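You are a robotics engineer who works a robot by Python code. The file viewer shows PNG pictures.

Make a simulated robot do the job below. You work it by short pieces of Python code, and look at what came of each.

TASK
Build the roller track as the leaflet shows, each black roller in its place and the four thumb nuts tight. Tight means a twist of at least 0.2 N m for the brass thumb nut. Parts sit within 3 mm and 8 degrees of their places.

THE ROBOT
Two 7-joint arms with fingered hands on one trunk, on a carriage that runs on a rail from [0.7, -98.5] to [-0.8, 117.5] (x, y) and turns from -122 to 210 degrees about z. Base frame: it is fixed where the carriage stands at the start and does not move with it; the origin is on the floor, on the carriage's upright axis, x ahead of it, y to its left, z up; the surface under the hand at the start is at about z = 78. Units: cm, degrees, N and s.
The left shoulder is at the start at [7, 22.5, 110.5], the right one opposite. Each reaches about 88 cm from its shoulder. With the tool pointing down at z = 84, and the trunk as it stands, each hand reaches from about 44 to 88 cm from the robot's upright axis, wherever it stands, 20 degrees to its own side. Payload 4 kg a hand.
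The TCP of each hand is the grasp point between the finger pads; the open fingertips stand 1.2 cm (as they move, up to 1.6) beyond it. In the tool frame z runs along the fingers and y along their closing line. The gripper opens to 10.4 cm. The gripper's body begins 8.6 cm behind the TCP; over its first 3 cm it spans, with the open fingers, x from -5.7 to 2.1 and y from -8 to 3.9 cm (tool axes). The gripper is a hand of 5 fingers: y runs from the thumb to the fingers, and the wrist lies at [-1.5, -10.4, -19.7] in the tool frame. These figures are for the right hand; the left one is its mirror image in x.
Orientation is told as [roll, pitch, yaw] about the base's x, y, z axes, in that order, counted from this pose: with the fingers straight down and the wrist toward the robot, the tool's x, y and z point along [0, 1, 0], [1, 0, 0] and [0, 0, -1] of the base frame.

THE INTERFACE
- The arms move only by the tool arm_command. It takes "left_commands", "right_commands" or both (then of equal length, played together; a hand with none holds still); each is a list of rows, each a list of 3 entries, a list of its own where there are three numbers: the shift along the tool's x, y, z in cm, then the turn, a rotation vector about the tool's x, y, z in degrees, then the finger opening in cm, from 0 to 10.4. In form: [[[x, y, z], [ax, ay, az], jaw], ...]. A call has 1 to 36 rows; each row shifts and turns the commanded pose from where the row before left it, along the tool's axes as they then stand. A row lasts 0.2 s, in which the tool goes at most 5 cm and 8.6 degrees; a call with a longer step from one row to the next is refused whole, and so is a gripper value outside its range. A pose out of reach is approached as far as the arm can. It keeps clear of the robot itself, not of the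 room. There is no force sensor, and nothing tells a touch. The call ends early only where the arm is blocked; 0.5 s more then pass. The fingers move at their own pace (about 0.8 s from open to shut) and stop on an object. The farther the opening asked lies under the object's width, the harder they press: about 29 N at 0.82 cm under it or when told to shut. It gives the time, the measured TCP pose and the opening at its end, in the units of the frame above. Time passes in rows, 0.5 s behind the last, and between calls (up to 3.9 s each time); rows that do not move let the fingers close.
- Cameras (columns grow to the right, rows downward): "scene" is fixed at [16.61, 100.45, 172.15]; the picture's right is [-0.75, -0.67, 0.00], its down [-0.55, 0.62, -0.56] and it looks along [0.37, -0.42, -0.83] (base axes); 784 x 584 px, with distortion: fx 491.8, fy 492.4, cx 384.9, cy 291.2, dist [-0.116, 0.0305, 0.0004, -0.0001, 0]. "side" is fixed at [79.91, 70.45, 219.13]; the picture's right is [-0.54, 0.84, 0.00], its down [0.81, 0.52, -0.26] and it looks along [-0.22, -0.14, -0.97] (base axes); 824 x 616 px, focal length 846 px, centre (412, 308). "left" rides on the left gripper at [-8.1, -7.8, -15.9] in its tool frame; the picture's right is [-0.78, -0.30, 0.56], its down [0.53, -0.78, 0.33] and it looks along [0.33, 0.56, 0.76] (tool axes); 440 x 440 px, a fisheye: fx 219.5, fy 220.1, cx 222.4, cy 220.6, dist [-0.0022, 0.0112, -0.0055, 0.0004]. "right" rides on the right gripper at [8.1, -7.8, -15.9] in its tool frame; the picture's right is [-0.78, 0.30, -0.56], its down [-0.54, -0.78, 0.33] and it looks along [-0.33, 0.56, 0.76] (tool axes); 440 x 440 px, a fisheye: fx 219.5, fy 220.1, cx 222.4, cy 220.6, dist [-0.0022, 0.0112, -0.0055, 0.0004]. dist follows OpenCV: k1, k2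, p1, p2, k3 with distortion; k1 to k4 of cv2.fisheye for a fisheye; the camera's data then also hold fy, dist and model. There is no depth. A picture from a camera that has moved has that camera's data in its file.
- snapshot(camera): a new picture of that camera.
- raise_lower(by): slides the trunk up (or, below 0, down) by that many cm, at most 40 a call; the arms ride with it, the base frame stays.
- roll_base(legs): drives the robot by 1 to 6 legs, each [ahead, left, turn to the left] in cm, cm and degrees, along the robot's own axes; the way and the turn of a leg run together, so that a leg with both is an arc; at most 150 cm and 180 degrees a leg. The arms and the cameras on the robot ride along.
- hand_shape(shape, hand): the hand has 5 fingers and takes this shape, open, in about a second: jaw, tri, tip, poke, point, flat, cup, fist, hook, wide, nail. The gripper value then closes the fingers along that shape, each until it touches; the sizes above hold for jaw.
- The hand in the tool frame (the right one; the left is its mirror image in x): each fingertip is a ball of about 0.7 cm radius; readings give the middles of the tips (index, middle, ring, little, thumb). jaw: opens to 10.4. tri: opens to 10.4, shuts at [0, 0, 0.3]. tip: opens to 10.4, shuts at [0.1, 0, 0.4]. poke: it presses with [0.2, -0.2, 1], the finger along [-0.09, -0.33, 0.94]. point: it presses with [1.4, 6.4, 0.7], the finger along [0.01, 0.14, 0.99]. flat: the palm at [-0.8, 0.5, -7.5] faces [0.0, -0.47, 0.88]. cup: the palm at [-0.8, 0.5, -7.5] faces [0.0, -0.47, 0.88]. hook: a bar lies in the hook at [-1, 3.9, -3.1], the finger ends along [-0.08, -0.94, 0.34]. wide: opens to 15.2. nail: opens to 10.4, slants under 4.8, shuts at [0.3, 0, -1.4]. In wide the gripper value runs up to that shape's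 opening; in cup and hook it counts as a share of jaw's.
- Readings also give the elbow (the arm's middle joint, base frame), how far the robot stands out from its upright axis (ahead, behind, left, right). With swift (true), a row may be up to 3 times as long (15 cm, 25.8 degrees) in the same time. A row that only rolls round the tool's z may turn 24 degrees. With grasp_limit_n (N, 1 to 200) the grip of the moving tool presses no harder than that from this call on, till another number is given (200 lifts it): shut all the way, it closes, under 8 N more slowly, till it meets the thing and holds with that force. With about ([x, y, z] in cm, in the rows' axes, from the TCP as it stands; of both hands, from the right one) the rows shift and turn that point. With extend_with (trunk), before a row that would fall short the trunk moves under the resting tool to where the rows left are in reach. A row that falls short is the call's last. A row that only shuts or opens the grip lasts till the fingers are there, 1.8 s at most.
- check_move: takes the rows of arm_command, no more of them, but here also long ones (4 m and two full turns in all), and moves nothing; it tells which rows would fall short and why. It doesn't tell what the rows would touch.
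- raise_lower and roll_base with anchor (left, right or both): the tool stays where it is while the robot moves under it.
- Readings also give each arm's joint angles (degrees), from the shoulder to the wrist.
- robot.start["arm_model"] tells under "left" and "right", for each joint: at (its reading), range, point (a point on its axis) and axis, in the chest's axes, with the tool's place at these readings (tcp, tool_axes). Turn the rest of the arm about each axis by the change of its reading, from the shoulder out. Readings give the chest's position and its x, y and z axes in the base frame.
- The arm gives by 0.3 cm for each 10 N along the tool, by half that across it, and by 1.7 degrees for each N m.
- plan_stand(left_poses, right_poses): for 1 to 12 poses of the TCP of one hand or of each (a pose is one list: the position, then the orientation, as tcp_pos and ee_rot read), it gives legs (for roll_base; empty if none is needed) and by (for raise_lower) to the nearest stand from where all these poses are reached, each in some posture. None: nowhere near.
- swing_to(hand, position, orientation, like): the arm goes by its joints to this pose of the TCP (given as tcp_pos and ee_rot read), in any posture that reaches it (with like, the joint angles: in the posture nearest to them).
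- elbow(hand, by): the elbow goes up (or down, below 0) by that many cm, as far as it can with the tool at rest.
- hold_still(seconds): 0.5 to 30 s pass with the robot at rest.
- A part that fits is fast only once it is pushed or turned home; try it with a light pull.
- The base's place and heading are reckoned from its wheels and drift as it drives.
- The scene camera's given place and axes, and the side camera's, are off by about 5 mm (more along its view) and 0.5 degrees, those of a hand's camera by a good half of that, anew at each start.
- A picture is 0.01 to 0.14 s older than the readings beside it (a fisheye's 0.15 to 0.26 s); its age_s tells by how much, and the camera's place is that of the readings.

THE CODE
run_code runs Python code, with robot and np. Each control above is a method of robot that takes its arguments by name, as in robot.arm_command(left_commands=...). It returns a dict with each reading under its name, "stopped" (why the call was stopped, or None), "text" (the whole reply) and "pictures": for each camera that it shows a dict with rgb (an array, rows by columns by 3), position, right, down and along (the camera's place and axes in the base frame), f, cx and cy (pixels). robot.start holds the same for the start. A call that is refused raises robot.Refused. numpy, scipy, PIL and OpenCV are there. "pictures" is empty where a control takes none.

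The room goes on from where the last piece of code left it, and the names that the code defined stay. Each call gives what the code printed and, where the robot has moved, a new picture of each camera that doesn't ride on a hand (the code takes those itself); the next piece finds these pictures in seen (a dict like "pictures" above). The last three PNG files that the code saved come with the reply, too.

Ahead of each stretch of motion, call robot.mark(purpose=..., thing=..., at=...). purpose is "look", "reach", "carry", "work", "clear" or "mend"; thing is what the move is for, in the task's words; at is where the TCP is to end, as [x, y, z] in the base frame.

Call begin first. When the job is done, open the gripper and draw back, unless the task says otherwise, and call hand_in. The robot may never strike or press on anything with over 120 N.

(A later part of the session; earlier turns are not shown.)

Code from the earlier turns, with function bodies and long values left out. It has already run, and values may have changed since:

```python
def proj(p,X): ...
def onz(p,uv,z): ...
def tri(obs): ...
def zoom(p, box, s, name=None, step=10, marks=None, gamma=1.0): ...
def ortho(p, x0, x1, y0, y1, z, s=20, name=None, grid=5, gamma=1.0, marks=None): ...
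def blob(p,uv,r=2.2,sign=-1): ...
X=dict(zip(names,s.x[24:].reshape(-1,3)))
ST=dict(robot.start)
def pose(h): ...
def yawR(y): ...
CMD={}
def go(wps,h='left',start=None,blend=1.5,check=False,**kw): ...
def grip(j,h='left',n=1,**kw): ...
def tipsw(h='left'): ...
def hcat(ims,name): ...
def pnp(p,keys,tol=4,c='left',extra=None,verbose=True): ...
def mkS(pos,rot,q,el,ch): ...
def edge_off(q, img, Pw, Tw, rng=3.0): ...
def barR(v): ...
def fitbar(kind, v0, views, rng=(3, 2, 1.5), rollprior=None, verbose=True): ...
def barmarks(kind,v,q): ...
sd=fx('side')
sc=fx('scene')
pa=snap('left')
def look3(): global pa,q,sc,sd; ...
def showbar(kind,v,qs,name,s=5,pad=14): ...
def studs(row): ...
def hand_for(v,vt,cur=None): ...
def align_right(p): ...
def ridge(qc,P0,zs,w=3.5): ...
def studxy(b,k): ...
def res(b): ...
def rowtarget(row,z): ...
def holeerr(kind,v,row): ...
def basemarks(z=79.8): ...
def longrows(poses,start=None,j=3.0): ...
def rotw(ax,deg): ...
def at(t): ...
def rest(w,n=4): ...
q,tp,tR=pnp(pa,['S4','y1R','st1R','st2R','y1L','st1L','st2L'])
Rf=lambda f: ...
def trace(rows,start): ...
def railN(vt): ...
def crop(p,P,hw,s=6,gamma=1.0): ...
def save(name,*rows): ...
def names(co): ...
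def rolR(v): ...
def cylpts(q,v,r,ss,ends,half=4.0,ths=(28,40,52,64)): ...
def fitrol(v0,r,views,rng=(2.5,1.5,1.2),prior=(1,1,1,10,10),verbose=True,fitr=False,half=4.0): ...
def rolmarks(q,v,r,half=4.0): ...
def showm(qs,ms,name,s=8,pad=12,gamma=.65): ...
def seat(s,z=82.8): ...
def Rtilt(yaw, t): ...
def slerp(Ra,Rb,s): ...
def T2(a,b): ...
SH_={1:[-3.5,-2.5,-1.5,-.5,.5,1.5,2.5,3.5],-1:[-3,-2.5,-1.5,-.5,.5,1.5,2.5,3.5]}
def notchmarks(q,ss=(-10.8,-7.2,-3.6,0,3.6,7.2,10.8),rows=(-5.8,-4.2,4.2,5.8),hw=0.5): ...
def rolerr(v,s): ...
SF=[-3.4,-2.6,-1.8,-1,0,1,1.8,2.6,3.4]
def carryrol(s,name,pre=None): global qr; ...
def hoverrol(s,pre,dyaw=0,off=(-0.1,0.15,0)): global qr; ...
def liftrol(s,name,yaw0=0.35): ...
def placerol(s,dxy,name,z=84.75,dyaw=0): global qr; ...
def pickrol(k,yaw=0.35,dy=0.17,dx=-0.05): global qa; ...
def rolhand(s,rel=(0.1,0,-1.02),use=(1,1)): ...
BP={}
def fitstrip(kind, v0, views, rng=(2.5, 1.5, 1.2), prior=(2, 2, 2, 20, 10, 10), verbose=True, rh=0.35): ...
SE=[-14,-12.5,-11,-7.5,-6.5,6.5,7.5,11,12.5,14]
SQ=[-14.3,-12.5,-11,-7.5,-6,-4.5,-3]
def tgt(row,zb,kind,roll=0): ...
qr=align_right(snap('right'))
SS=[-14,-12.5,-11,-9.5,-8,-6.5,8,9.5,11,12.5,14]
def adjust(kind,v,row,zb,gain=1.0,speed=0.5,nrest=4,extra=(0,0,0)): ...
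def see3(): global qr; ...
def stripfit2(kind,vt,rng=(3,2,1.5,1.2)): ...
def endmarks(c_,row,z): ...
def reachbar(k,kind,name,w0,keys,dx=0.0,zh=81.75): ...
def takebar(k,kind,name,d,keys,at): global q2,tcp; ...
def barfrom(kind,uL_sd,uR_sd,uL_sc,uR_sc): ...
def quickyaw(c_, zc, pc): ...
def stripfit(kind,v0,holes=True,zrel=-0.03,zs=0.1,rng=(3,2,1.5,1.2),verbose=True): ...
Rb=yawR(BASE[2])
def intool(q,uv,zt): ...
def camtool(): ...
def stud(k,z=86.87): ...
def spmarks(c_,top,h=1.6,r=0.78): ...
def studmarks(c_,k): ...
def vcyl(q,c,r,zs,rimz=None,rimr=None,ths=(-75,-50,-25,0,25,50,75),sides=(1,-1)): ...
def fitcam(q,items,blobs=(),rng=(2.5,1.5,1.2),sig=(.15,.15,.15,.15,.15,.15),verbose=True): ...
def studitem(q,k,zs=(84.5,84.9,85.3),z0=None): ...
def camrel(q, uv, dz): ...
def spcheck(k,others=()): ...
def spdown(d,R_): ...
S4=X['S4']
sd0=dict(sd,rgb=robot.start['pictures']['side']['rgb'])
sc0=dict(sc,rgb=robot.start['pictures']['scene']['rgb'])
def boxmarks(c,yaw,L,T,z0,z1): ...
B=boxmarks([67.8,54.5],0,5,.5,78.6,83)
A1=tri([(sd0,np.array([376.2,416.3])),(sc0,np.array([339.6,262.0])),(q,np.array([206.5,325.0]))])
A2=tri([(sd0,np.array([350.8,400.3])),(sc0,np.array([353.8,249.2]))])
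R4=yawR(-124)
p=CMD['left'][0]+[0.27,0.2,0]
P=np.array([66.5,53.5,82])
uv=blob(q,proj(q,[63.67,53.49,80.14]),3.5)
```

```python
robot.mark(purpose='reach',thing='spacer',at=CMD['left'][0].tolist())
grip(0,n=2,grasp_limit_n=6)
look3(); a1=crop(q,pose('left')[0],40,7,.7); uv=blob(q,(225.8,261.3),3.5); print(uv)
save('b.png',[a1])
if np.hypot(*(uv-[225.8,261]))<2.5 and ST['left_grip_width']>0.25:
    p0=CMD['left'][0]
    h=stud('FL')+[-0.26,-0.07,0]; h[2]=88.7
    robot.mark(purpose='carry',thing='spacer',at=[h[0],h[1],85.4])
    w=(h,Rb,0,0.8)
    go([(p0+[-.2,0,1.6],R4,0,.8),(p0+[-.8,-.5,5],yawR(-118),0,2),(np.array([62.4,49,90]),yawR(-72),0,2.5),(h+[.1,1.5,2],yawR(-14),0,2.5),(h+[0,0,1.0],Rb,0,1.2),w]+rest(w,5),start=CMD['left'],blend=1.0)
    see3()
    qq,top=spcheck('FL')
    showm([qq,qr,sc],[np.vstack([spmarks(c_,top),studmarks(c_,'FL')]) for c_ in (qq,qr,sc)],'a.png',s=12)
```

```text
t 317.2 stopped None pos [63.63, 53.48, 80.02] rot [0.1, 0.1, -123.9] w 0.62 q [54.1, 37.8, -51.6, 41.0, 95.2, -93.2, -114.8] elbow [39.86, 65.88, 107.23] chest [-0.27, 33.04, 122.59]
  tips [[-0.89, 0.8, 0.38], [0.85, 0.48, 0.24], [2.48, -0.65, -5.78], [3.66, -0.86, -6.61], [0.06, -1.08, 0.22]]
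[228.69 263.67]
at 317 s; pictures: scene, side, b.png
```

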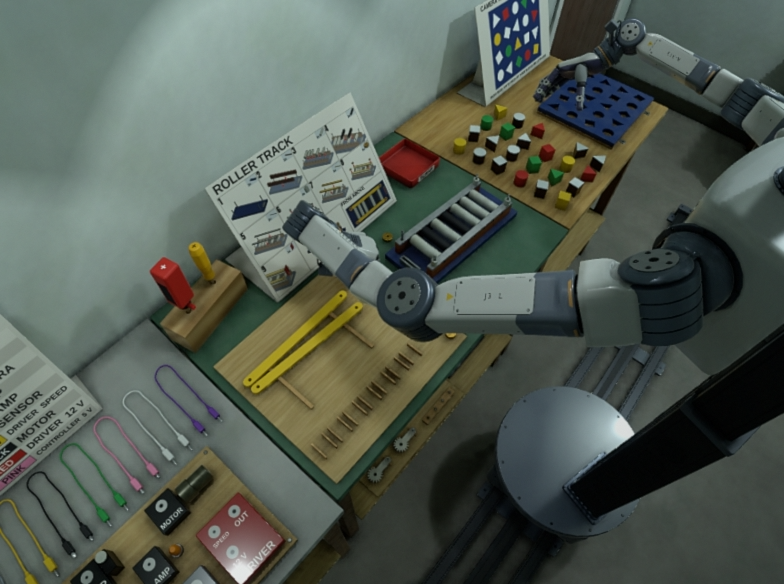

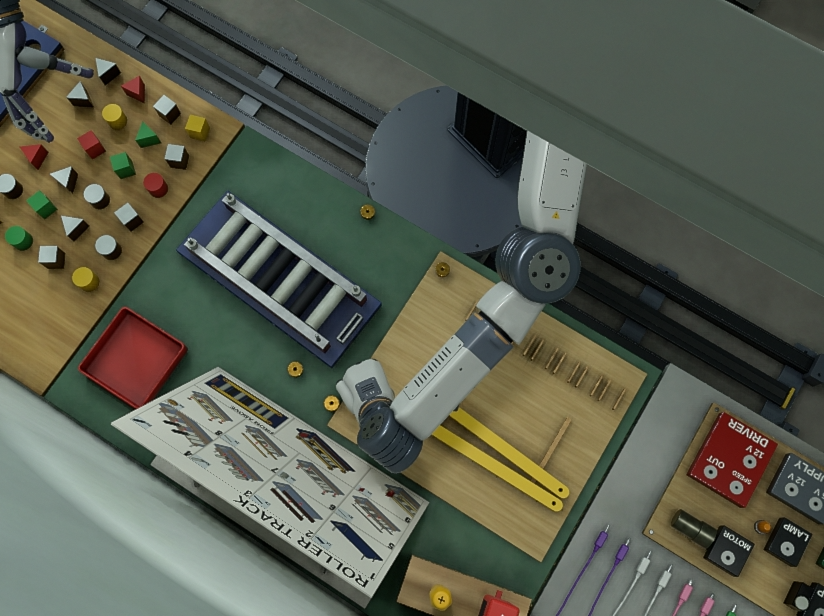

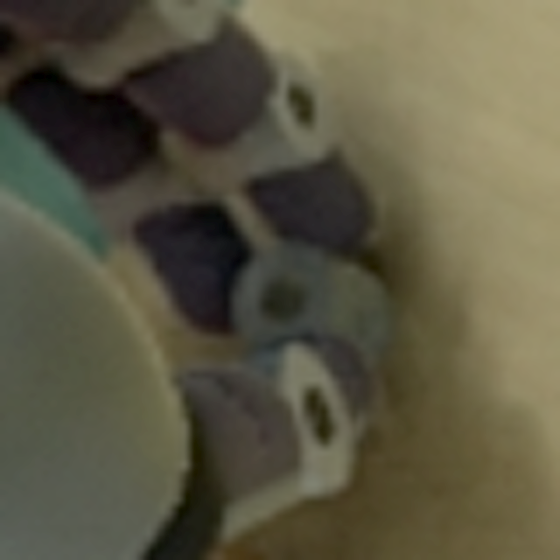

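```python
p0=CMD['left'][0]
h=stud('FL')+[-0.05,0.05,0]; h[2]=88.7
robot.mark(purpose='carry',thing='spacer',at=[h[0],h[1],85.4])
go([(p0+[-.15,0,1.6],R4,0,.8),(p0+[-.4,-.2,3],R4,0,1.4)],start=CMD['left'],blend=1.0)
look3(); a1=crop(q,pose('left')[0],40,7,.7); uv=blob(q,(228,263),3.5); print(uv)
save('b.png',[a1])
```

```text
rows 5 err [-0.09 -0.08 -0.02] [-0.03 -0.22  0.1 ]
t 318.6 stopped None pos [63.28, 53.2, 83.01] rot [0.2, 0.1, -123.9] w 0.32 q [54.8, 41.5, -52.8, 48.6, 97.9, -94.0, -109.7] elbow [39.3, 67.97, 108.19] chest [-0.24, 33.04, 122.54]
  tips [[-0.91, 0.69, 0.37], [0.89, 0.55, 0.3], [2.45, -0.57, -6.12], [3.66, -0.69, -6.7], [0.02, -1.28, 0.26]]
[229.57 265.05]
at 319 s; pictures: scene, side, b.png
```

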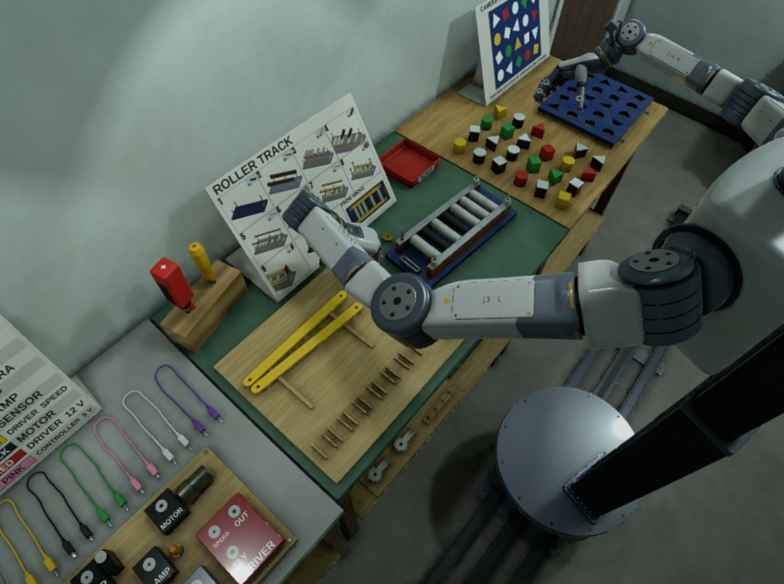

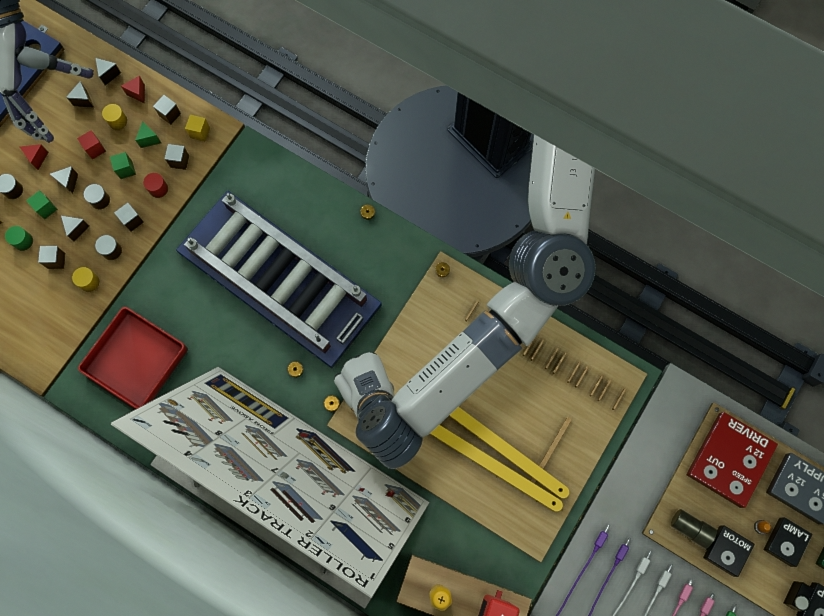

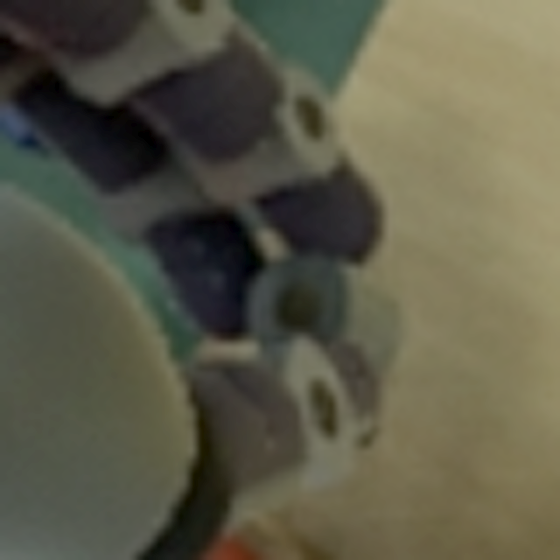

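```python
print(intool(q,uv,-0.1))
p0=CMD['left'][0]
h=stud('FL')+[0.18,0.1,0]; h[2]=88.75
robot.mark(purpose='carry',thing='spacer',at=[h[0],h[1],85.4])
w=(h,Rb,0,0.8)
go([(p0+[-.4,-.3,2.2],yawR(-118),0,2),(np.array([62.4,49,90]),yawR(-72),0,2.5),(h+[.1,1.5,2],yawR(-14),0,2.5),(h+[0,0,1.0],Rb,0,1.2),w]+rest(w,5),start=CMD['left'],blend=1.0)
see3()
uv=blob(q,(229.5,265),3.5)
qq=fitcam(q,[studitem(q,'FL')]); top=camrel(qq,uv,16.2); print(uv,top,(top-stud('FL'))[:2])
showm([qq,qr,sc],[np.vstack([spmarks(c_,top),studmarks(c_,'FL')]) for c_ in (qq,qr,sc)],'a.png',s=12)
```

```text
[-0.08 -0.53 -0.1 ]
rows 20 err [-0.08 -0.09 -0.01] [ 0.2  -0.02 -0.12]
t 322.7 stopped None pos [62.15, 41.39, 88.74] rot [0.2, 0.0, -4.5] w 0.32 q [41.6, 45.4, -50.8, 105.8, 28.3, -78.3, 57.9] elbow [35.29, 70.76, 104.98] chest [-0.24, 33.05, 122.58]
  tips [[-0.91, 0.69, 0.37], [0.74, 0.65, 0.31], [2.45, -0.57, -6.12], [3.66, -0.69, -6.7], [0.02, -1.28, 0.26]]
right shift [[-0.3499999940395355, -0.029999999329447746], [-0.5400000214576721, -0.029999999329447746], [-0.6200000047683716, 0.09000000357627869]]
cam [-0.14 -0.15 -0.08 -0.    0.01  0.  ] [(10, 0.2)]
[231.54 264.12] [61.86 41.09 88.87] [-0.19 -0.3 ]
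at 323 s; pictures: scene, side, a.png
```

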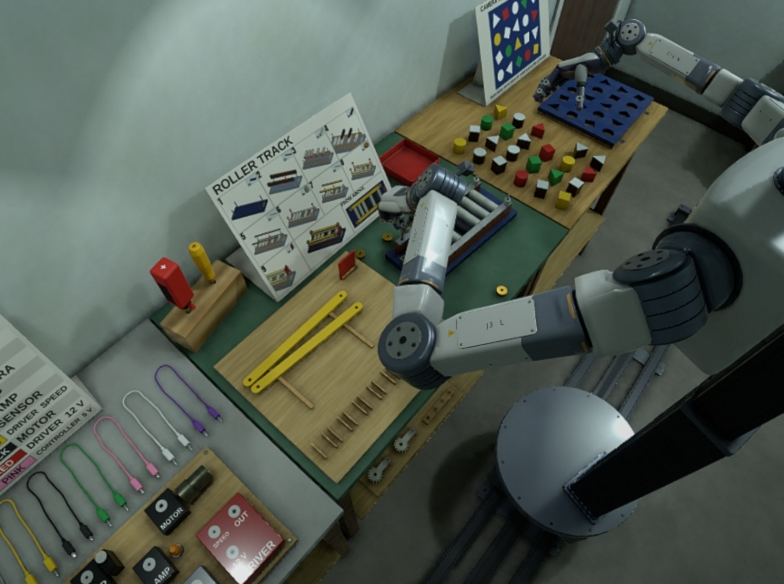

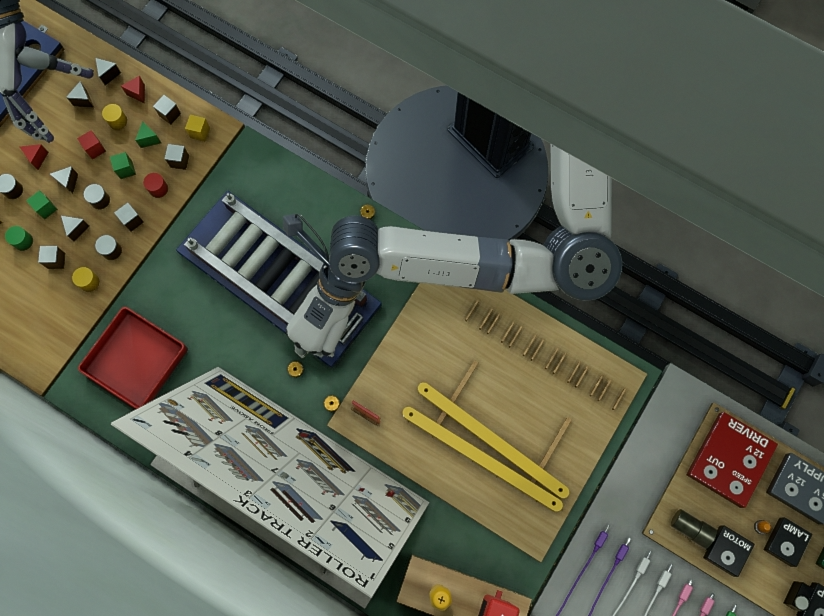

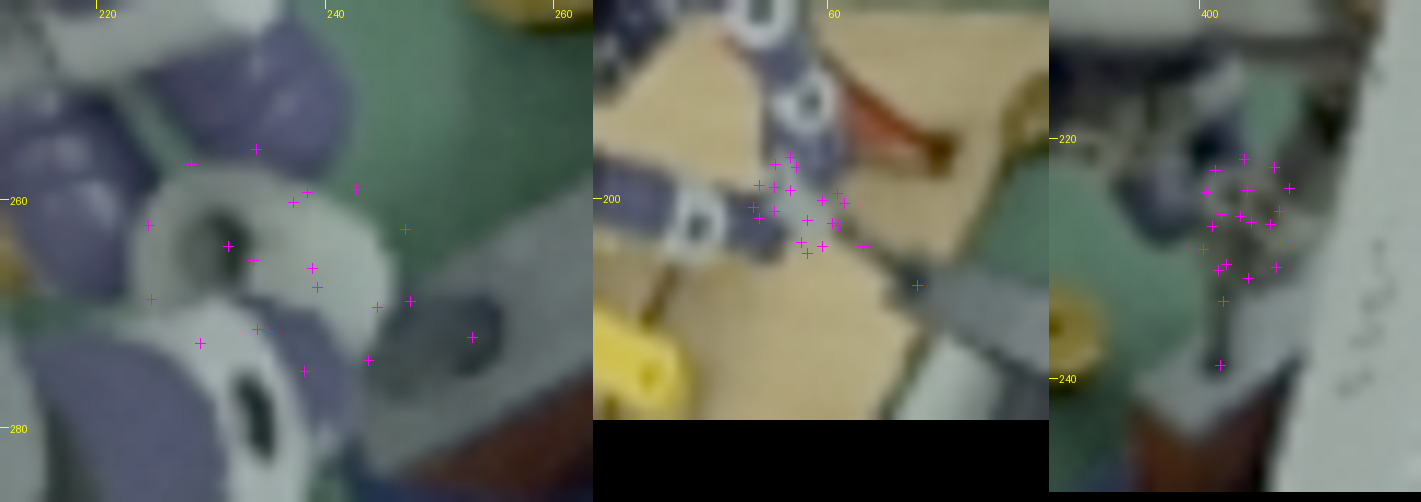

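```python
qq=fitcam(q,[studitem(q,'FL',zs=(84.3,84.6,84.9)),])
top=camrel(qq,(229.8,265.2),16.2); print(top,(top-stud('FL'))[:2])
def ring(c,r,n=16): return np.array([c+[r*np.cos(a),r*np.sin(a),0] for a in np.linspace(0,2*np.pi,n,endpoint=False)])
m=proj(qq,np.vstack([ring(top,.79),ring(top-[0,0,1.6],.79),ring(stud('FL',83.9),.35,8),ring(stud('FL',85.8),.3,8)]))
im=zoom(q,(215,250,262,285),24,gamma=.7,marks=m,step=5); 
mm=proj(sc,np.vstack([ring(top,.79,8),ring(top-[0,0,1.6],.79,8),ring(stud('FL',83.9),.35,4),ring(stud('FL',85.8),.3,4)]))
im2=zoom(sc,(392,214,416,244),24,gamma=.6,marks=mm,step=5)
hcat([im,im2],'a.png')
```

```text
cam [-0.15 -0.13 -0.08 -0.    0.01  0.  ] [(10, 0.19)]
[61.86 41.29 88.87] [-0.19 -0.09]
at 323 s; pictures: a.png
```

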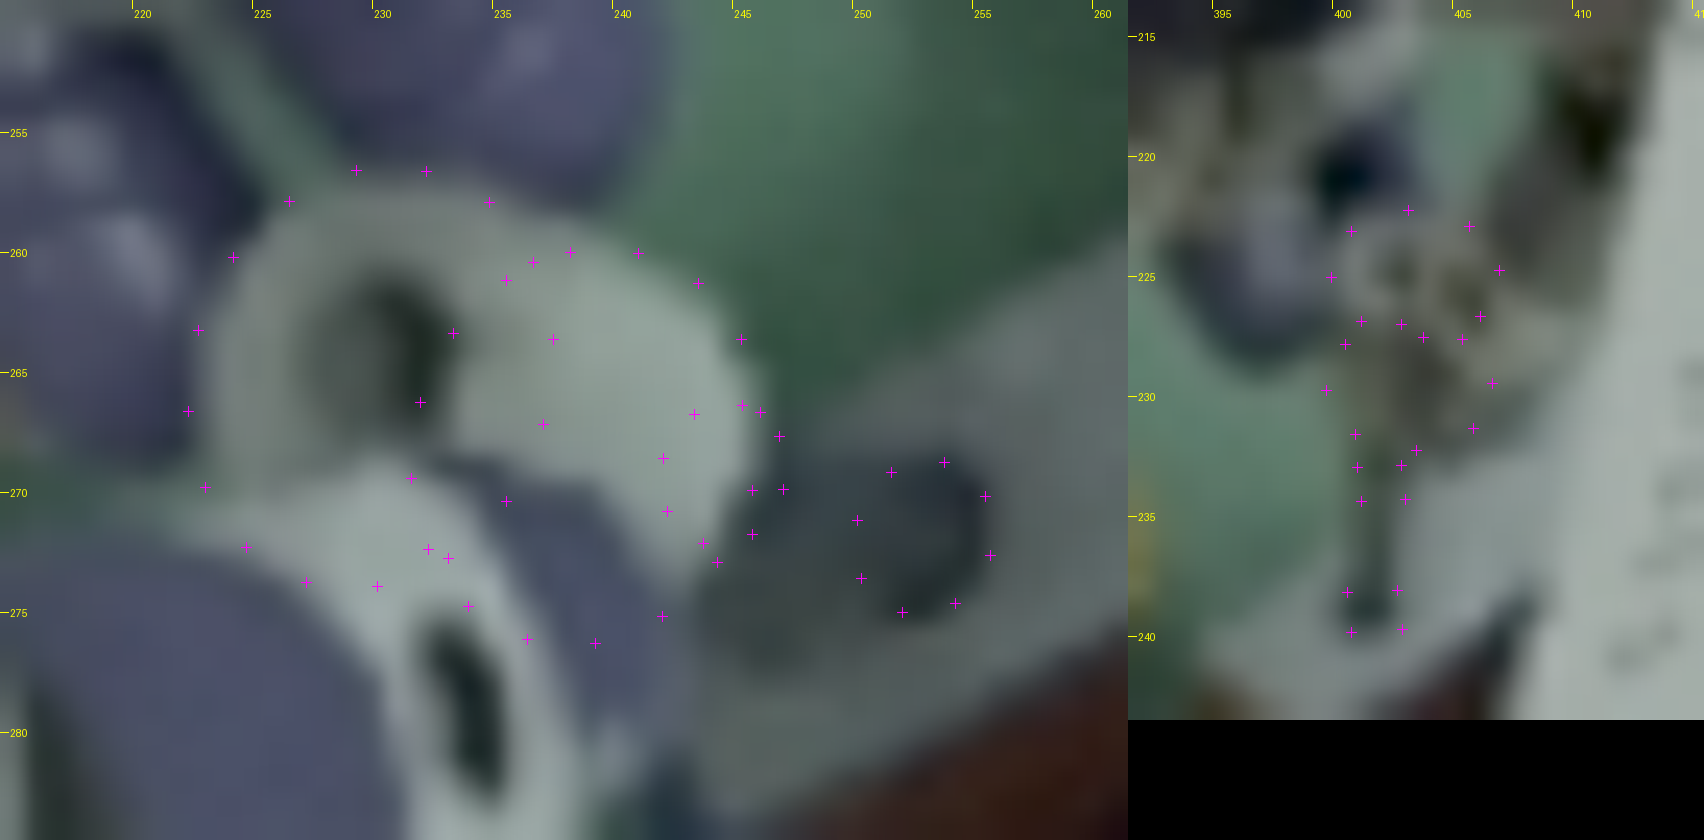

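```python
p=CMD['left'][0]+[0.15,0.07,-0.15]; w=(p,Rb,0,.3)
go([w]+rest(w,4),start=CMD['left'])
see3()
qq=fitcam(q,[studitem(q,'FL',zs=(84.3,84.6,84.9)),])
top=camrel(qq,(229.8,265.2),16.2); print(top,(top-stud('FL'))[:2])
m=proj(qq,np.vstack([ring(top,.79),ring(top-[0,0,1.6],.79),ring(stud('FL',83.9),.35,8),ring(stud('FL',85.8),.3,8)]))
im=zoom(q,(215,250,262,285),24,gamma=.7,marks=m,step=5); 
mm=proj(sc,np.vstack([ring(top,.79,8),ring(top-[0,0,1.6],.79,8),ring(stud('FL',83.9),.35,4),ring(stud('FL',85.8),.3,4)]))
im2=zoom(sc,(392,214,416,244),24,gamma=.6,marks=mm,step=5)
hcat([im,im2],'a.png')
```

```text
rows 4 err [-0.04 -0.04  0.11] [ 0.3  -0.02 -0.22]
t 323.7 stopped None pos [62.34, 41.51, 88.71] rot [0.3, 0.0, -4.6] w 0.32 q [41.5, 45.4, -50.8, 105.3, 28.3, -77.8, 57.6] elbow [35.03, 70.8, 104.55] chest [-0.24, 33.04, 122.58]
  tips [[-0.91, 0.69, 0.37], [0.74, 0.65, 0.31], [2.45, -0.57, -6.12], [3.66, -0.69, -6.7], [0.02, -1.28, 0.26]]
right shift [[-0.3499999940395355, -0.07000000029802322], [-0.5699999928474426, -0.05999999865889549], [-0.6299999952316284, 0.03999999910593033]]
cam [-0.06 -0.09 -0.05 -0.    0.01  0.  ] [(12, 0.15)]
[62.07 41.36 88.59] [ 0.02 -0.03]
at 324 s; pictures: scene, side, a.png
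```

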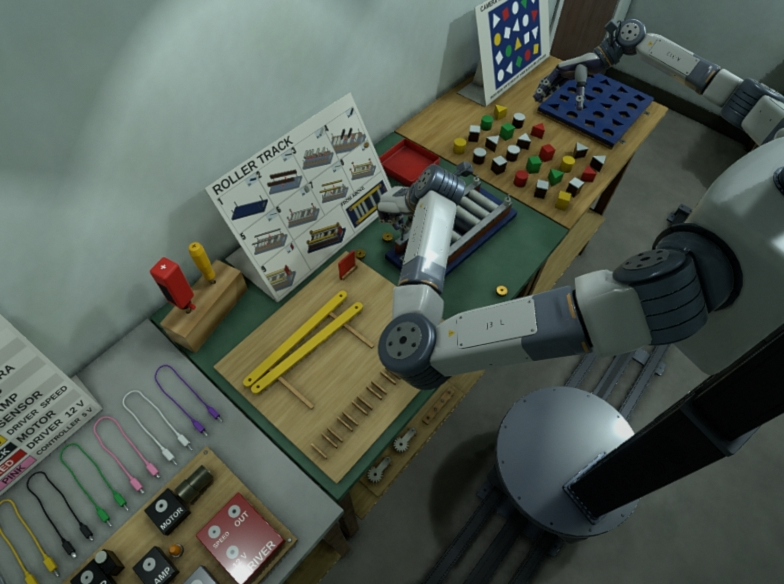

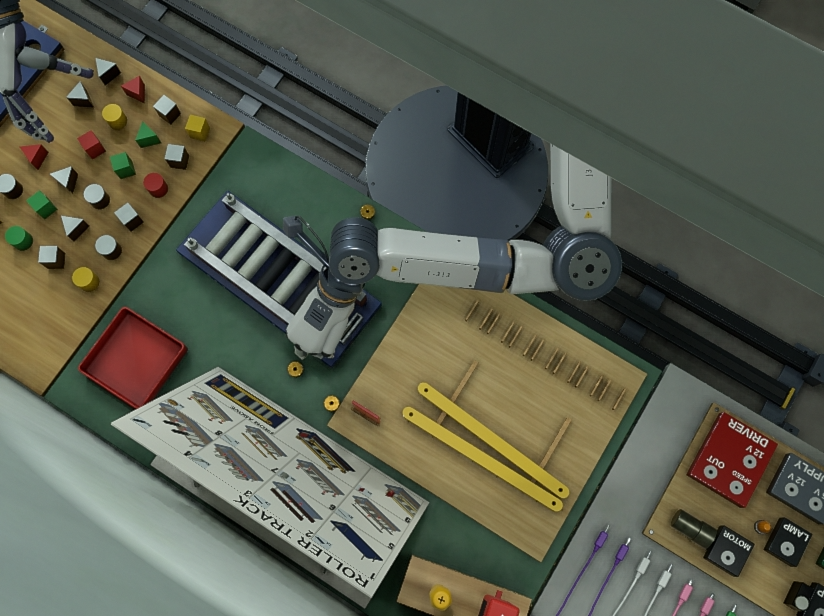

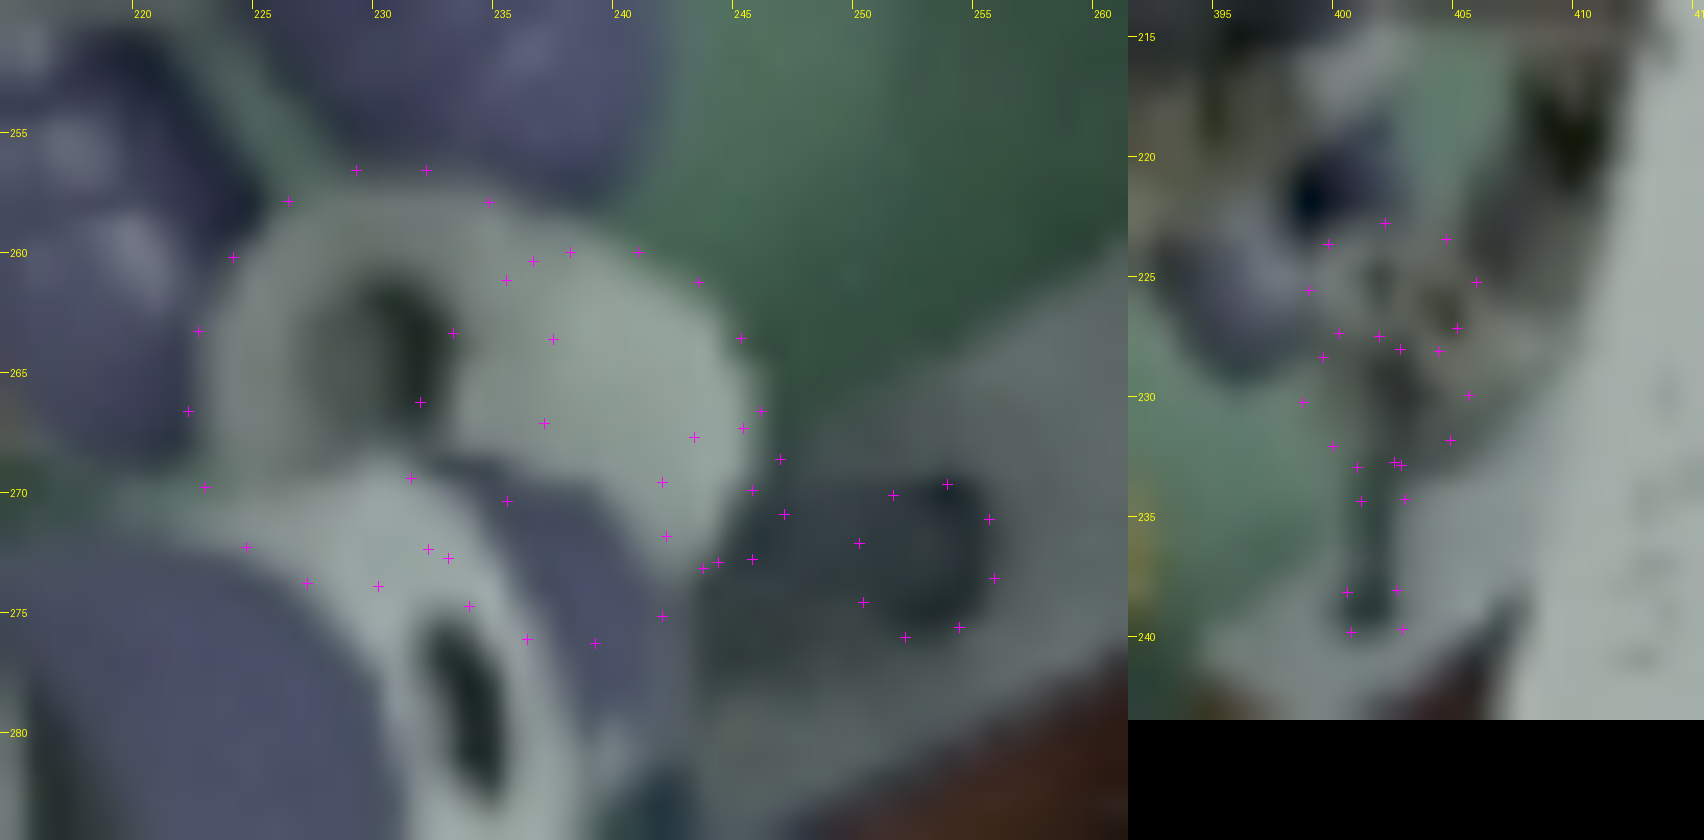

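```python
spdown((0.0,0.02),Rb)
```

```text
rows 9 err [-0.04  0.05 -0.03] [ 0.2  -0.02 -0.22]
t 325.9 stopped None pos [62.34, 41.62, 86.62] rot [0.2, 0.0, -4.6] w 0.3 q [40.9, 45.5, -52.8, 103.9, 27.1, -75.2, 58.8] elbow [35.16, 70.77, 104.34] chest [-0.15, 33.03, 122.54]
  tips [[-0.91, 0.69, 0.37], [0.74, 0.65, 0.31], [2.45, -0.57, -6.12], [3.66, -0.69, -6.7], [0.02, -1.28, 0.26]]
right shift [[-0.3400000035762787, -0.03999999910593033], [-0.5899999737739563, -0.03999999910593033], [-0.6800000071525574, 0.03999999910593033]]
[222.85 256.67]
at 326 s; pictures: scene, side, a.png
```

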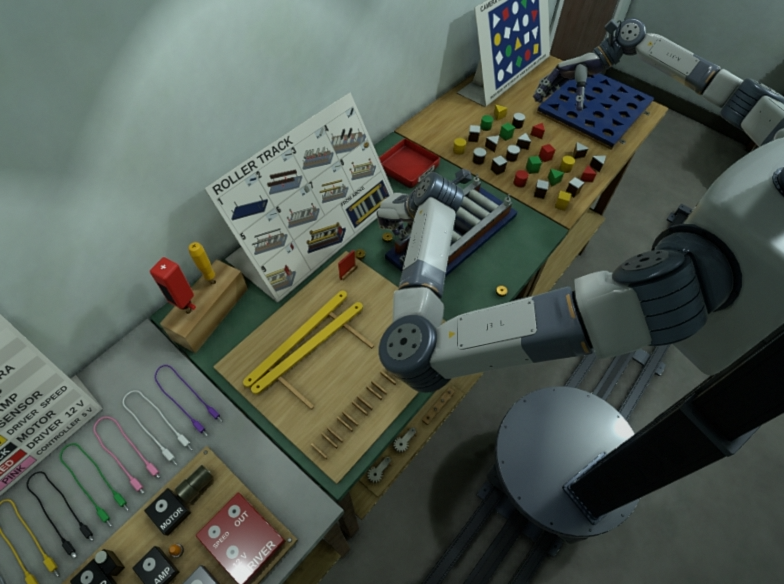

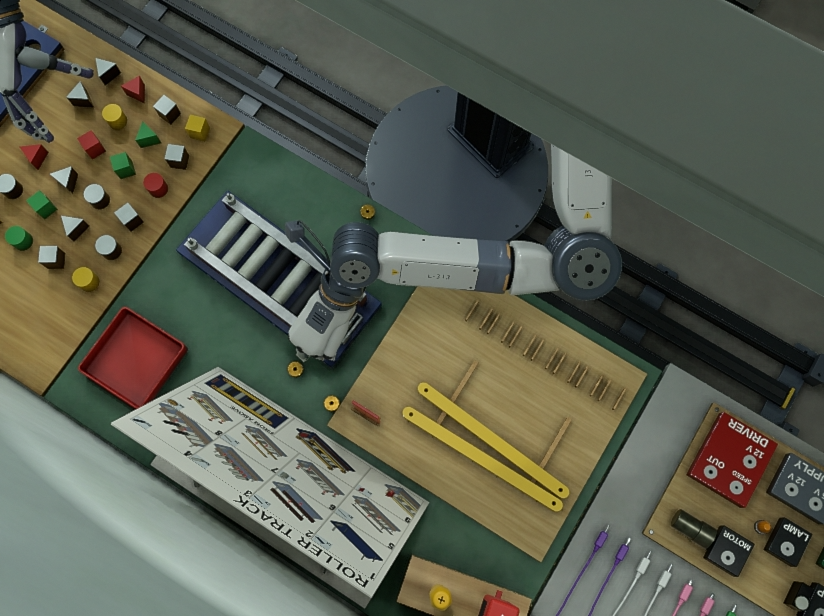

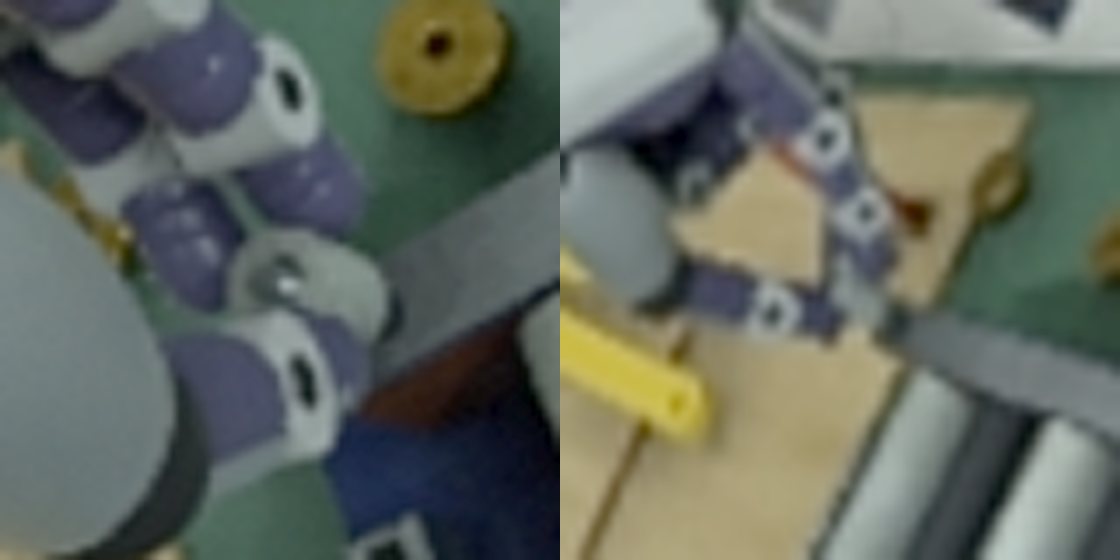

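```python
print(SE,SS,SQ,SF,SH_)
hR=tri([(sd,blob(sd,(423,388),2.4)),(sc,blob(sc,(358.5,305.5),2.3))]); hL=tri([(sd,blob(sd,(562.5,491),2.4)),(sc,blob(sc,(255.5,388.5),2.3))]); print(hR,hL)
c=(hR[0]+hL[0])/2; d=hL[0]-hR[0]
ss=list(np.arange(-12,12.1,2))
y1=fitstrip('yellow',[c[0],c[1],80.02,0,0,np.degrees(np.arctan2(-d[0],d[1]))],[(sd,(1,-1),(),ss[:9],(1,-1)),(sc,(1,-1),(),[],())],prior=(2,2,.05,.5,.3,10))
y2=fitstrip('yellow',BP['y2'],[(sd,(1,-1),(),ss[:9],(1,-1)),(sc,(1,-1),(),[],())],prior=(2,2,.05,.5,.3,10))
ortho(sd,45,80,50,95,80.02,s=30,name='a.png',marks=[y1[:3]+barR(y1)@[a,b,0] for a in (-1,1) for b in (-13.5,0,13.5)]+[y2[:3]+barR(y2)@[a,b,0] for a in (-1,1) for b in (-13.5,0,13.5)])
```

```text
[-14, -12.5, -11, -7.5, -6.5, 6.5, 7.5, 11, 12.5, 14] [-14, -12.5, -11, -9.5, -8, -6.5, 8, 9.5, 11, 12.5, 14] [-14.3, -12.5, -11, -7.5, -6, -4.5, -3] [-3.4, -2.6, -1.8, -1, 0, 1, 1.8, 2.6, 3.4] {1: [-3.5, -2.5, -1.5, -0.5, 0.5, 1.5, 2.5, 3.5], -1: [-3, -2.5, -1.5, -0.5, 0.5, 1.5, 2.5, 3.5]}
(array([59.1 , 60.42, 80.02]), [array([0., 0.]), array([ 0., -0.])]) (array([61.15, 87.34, 80.03]), [array([0., 0.]), array([ 0., -0.])])
bar [60.11 73.87 80.03  0.12  0.01 -4.39] holes [[0.0, -0.0], [0.1, -0.1], [0.0, 0.1], [0.1, 0.0]] [{'a': (9, -0.04), 'b': (9, 0.31), 'end': (10, -0.04)}]
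bar [63.67 73.96 80.03  0.14  0.06  0.54] holes [[0.1, -0.1], [0.1, -0.1], [0.1, 0.0], [0.1, 0.0]] [{'a': (9, -0.03), 'b': (9, 0.3), 'end': (10, -0.06)}]
at 326 s; pictures: a.png
```

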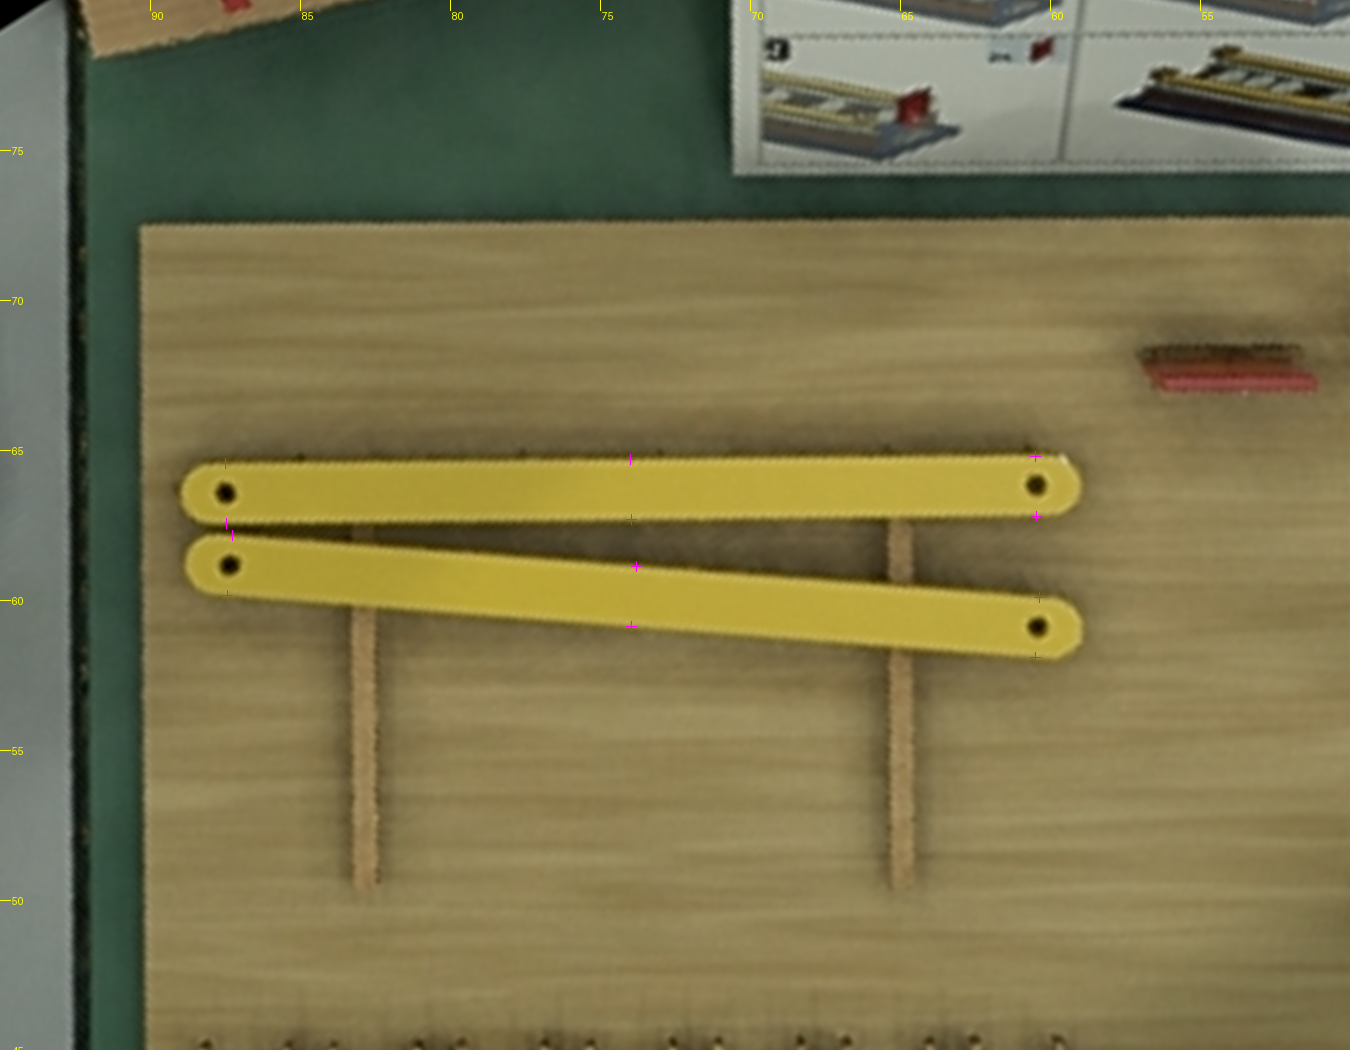

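```python
BP['y1']=y1.copy(); BP['y2']=y2.copy()
for k,v in (('y1',y1),('y2',y2)):
    for e,s_ in (('L',1),('R',-1)): X[k+e]=v[:3]+barR(v)@[0,13.5*s_,0]
for k in ['S1','S2','S3','S4','st1L','st1R','st2L','st2R','r1L','r1R','r2L','r2R']: X.pop(k,None)
p1=CMD['left'][0].copy(); p1[2]=85.47
b=y2; Rg=yawR(b[5]); w=(np.array([63.8,b[1]+0.15,81.8]),Rg,2.3,1.2)
path=[(p1+[0,0,4.5],Rb,2.8,2.0),(np.array([62.6,50,90.5]),slerp(Rb,Rg,.5),2.3,4.5),(np.array([63.8,b[1]-1.5,86]),Rg,2.3,4.5),w]+rest(w,4)
go(path,start=(p1,Rb),blend=2,check=True)
go([(p1,Rb,0,.5)],start=CMD['left'],blend=0.0)
robot.mark(purpose='clear',thing='spacer',at=(p1+[0,0,4.5]).tolist())
grip(2.8)
robot.mark(purpose='reach',thing='yellow guide',at=[63.8,74.0,80.1])
go(path,start=CMD['left'],blend=2)
see3(); q2,tcp,Rm=pnp(pa,['y1R','y2R','N4','N3','N2'])
tw=tcp+np.array(ST['left_fingertips'])[[0,1,4]]@Rm.T; print('tips rel',(tw-b[:3]).round(2))
zoom(q2,(130,130,400,340),5,'b.png',step=50,marks=np.vstack([barmarks('yellow',y2,q2),barmarks('yellow',y1,q2),proj(q,tipsw()[[0,1,4]])]))
save('a.png',[crop(sc,stud(k,85),16,12,.7) for k in ('FL','NL','FR','NR')],[crop(sd,stud(k,85),16,12,.7) for k in ('FL','NL','FR','NR')])
```

```text
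17 every row is in reach
left fingertips at the last pose, as now bent (base frame): [[64.4, 73.2, 82.6], [64.3, 74.9, 82.7], [63.1, 76.6, 89.2], [63.0, 77.8, 89.7], [62.4, 74.2, 82.7]]
rows 3 err [-0.   -0.01  0.06] [ 0.31  0.08 -0.22]
t 326.9 stopped None pos [62.38, 41.56, 85.53] rot [0.3, 0.1, -4.6] w 0.28 q [40.0, 45.1, -53.1, 102.8, 26.1, -73.9, 59.0] elbow [34.87, 70.52, 103.95] chest [-0.14, 33.03, 122.54]
  tips [[-0.91, 0.69, 0.37], [0.74, 0.65, 0.31], [2.46, -0.64, -6.24], [3.66, -0.69, -6.7], [0.08, -1.31, 0.26]]
t 328.4 stopped None pos [62.38, 41.56, 85.54] rot [0.2, 0.0, -4.6] w 2.62 q [40.0, 45.1, -53.1, 102.9, 26.1, -73.9, 59.0] elbow [34.87, 70.52, 103.95] chest [-0.15, 33.03, 122.54]
  tips [[-0.81, 2.08, 0.42], [0.8, 2.06, 0.41], [2.5, -0.6, -5.53], [3.61, -0.83, -6.21], [-0.02, -2.17, 0.29]]
rows 17 err [-0.02  0.13 -0.07] [0.1  0.   0.26]
t 332.0 stopped None pos [63.78, 74.24, 81.73] rot [0.1, 0.0, 0.8] w 2.22 q [22.0, 77.3, -45.8, 85.4, 56.3, -33.1, 36.2] elbow [25.38, 83.65, 114.69] chest [-0.15, 33.03, 122.54]
  tips [[-0.9, 1.9, 0.36], [0.78, 1.79, 0.43], [2.55, -0.68, -5.59], [3.61, -0.83, -6.21], [0.0, -1.98, 0.26]]
right shift [[-0.41999998688697815, 0.009999999776482582], [-0.5799999833106995, -0.029999999329447746], [-0.6800000071525574, 0.10000000149011612]]
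pnp ['N4'] d [-0.01 -0.31  0.11 -0.09 -0.01 -0.03] res [0.06] tcp [63.77 73.93 81.84]
tips rel [[ 2.01 -0.91  1.45]
 [ 1.88  0.77  1.38]
 [-1.88 -0.07  1.55]]
at 332 s; pictures: scene, side, b.png, a.png
```

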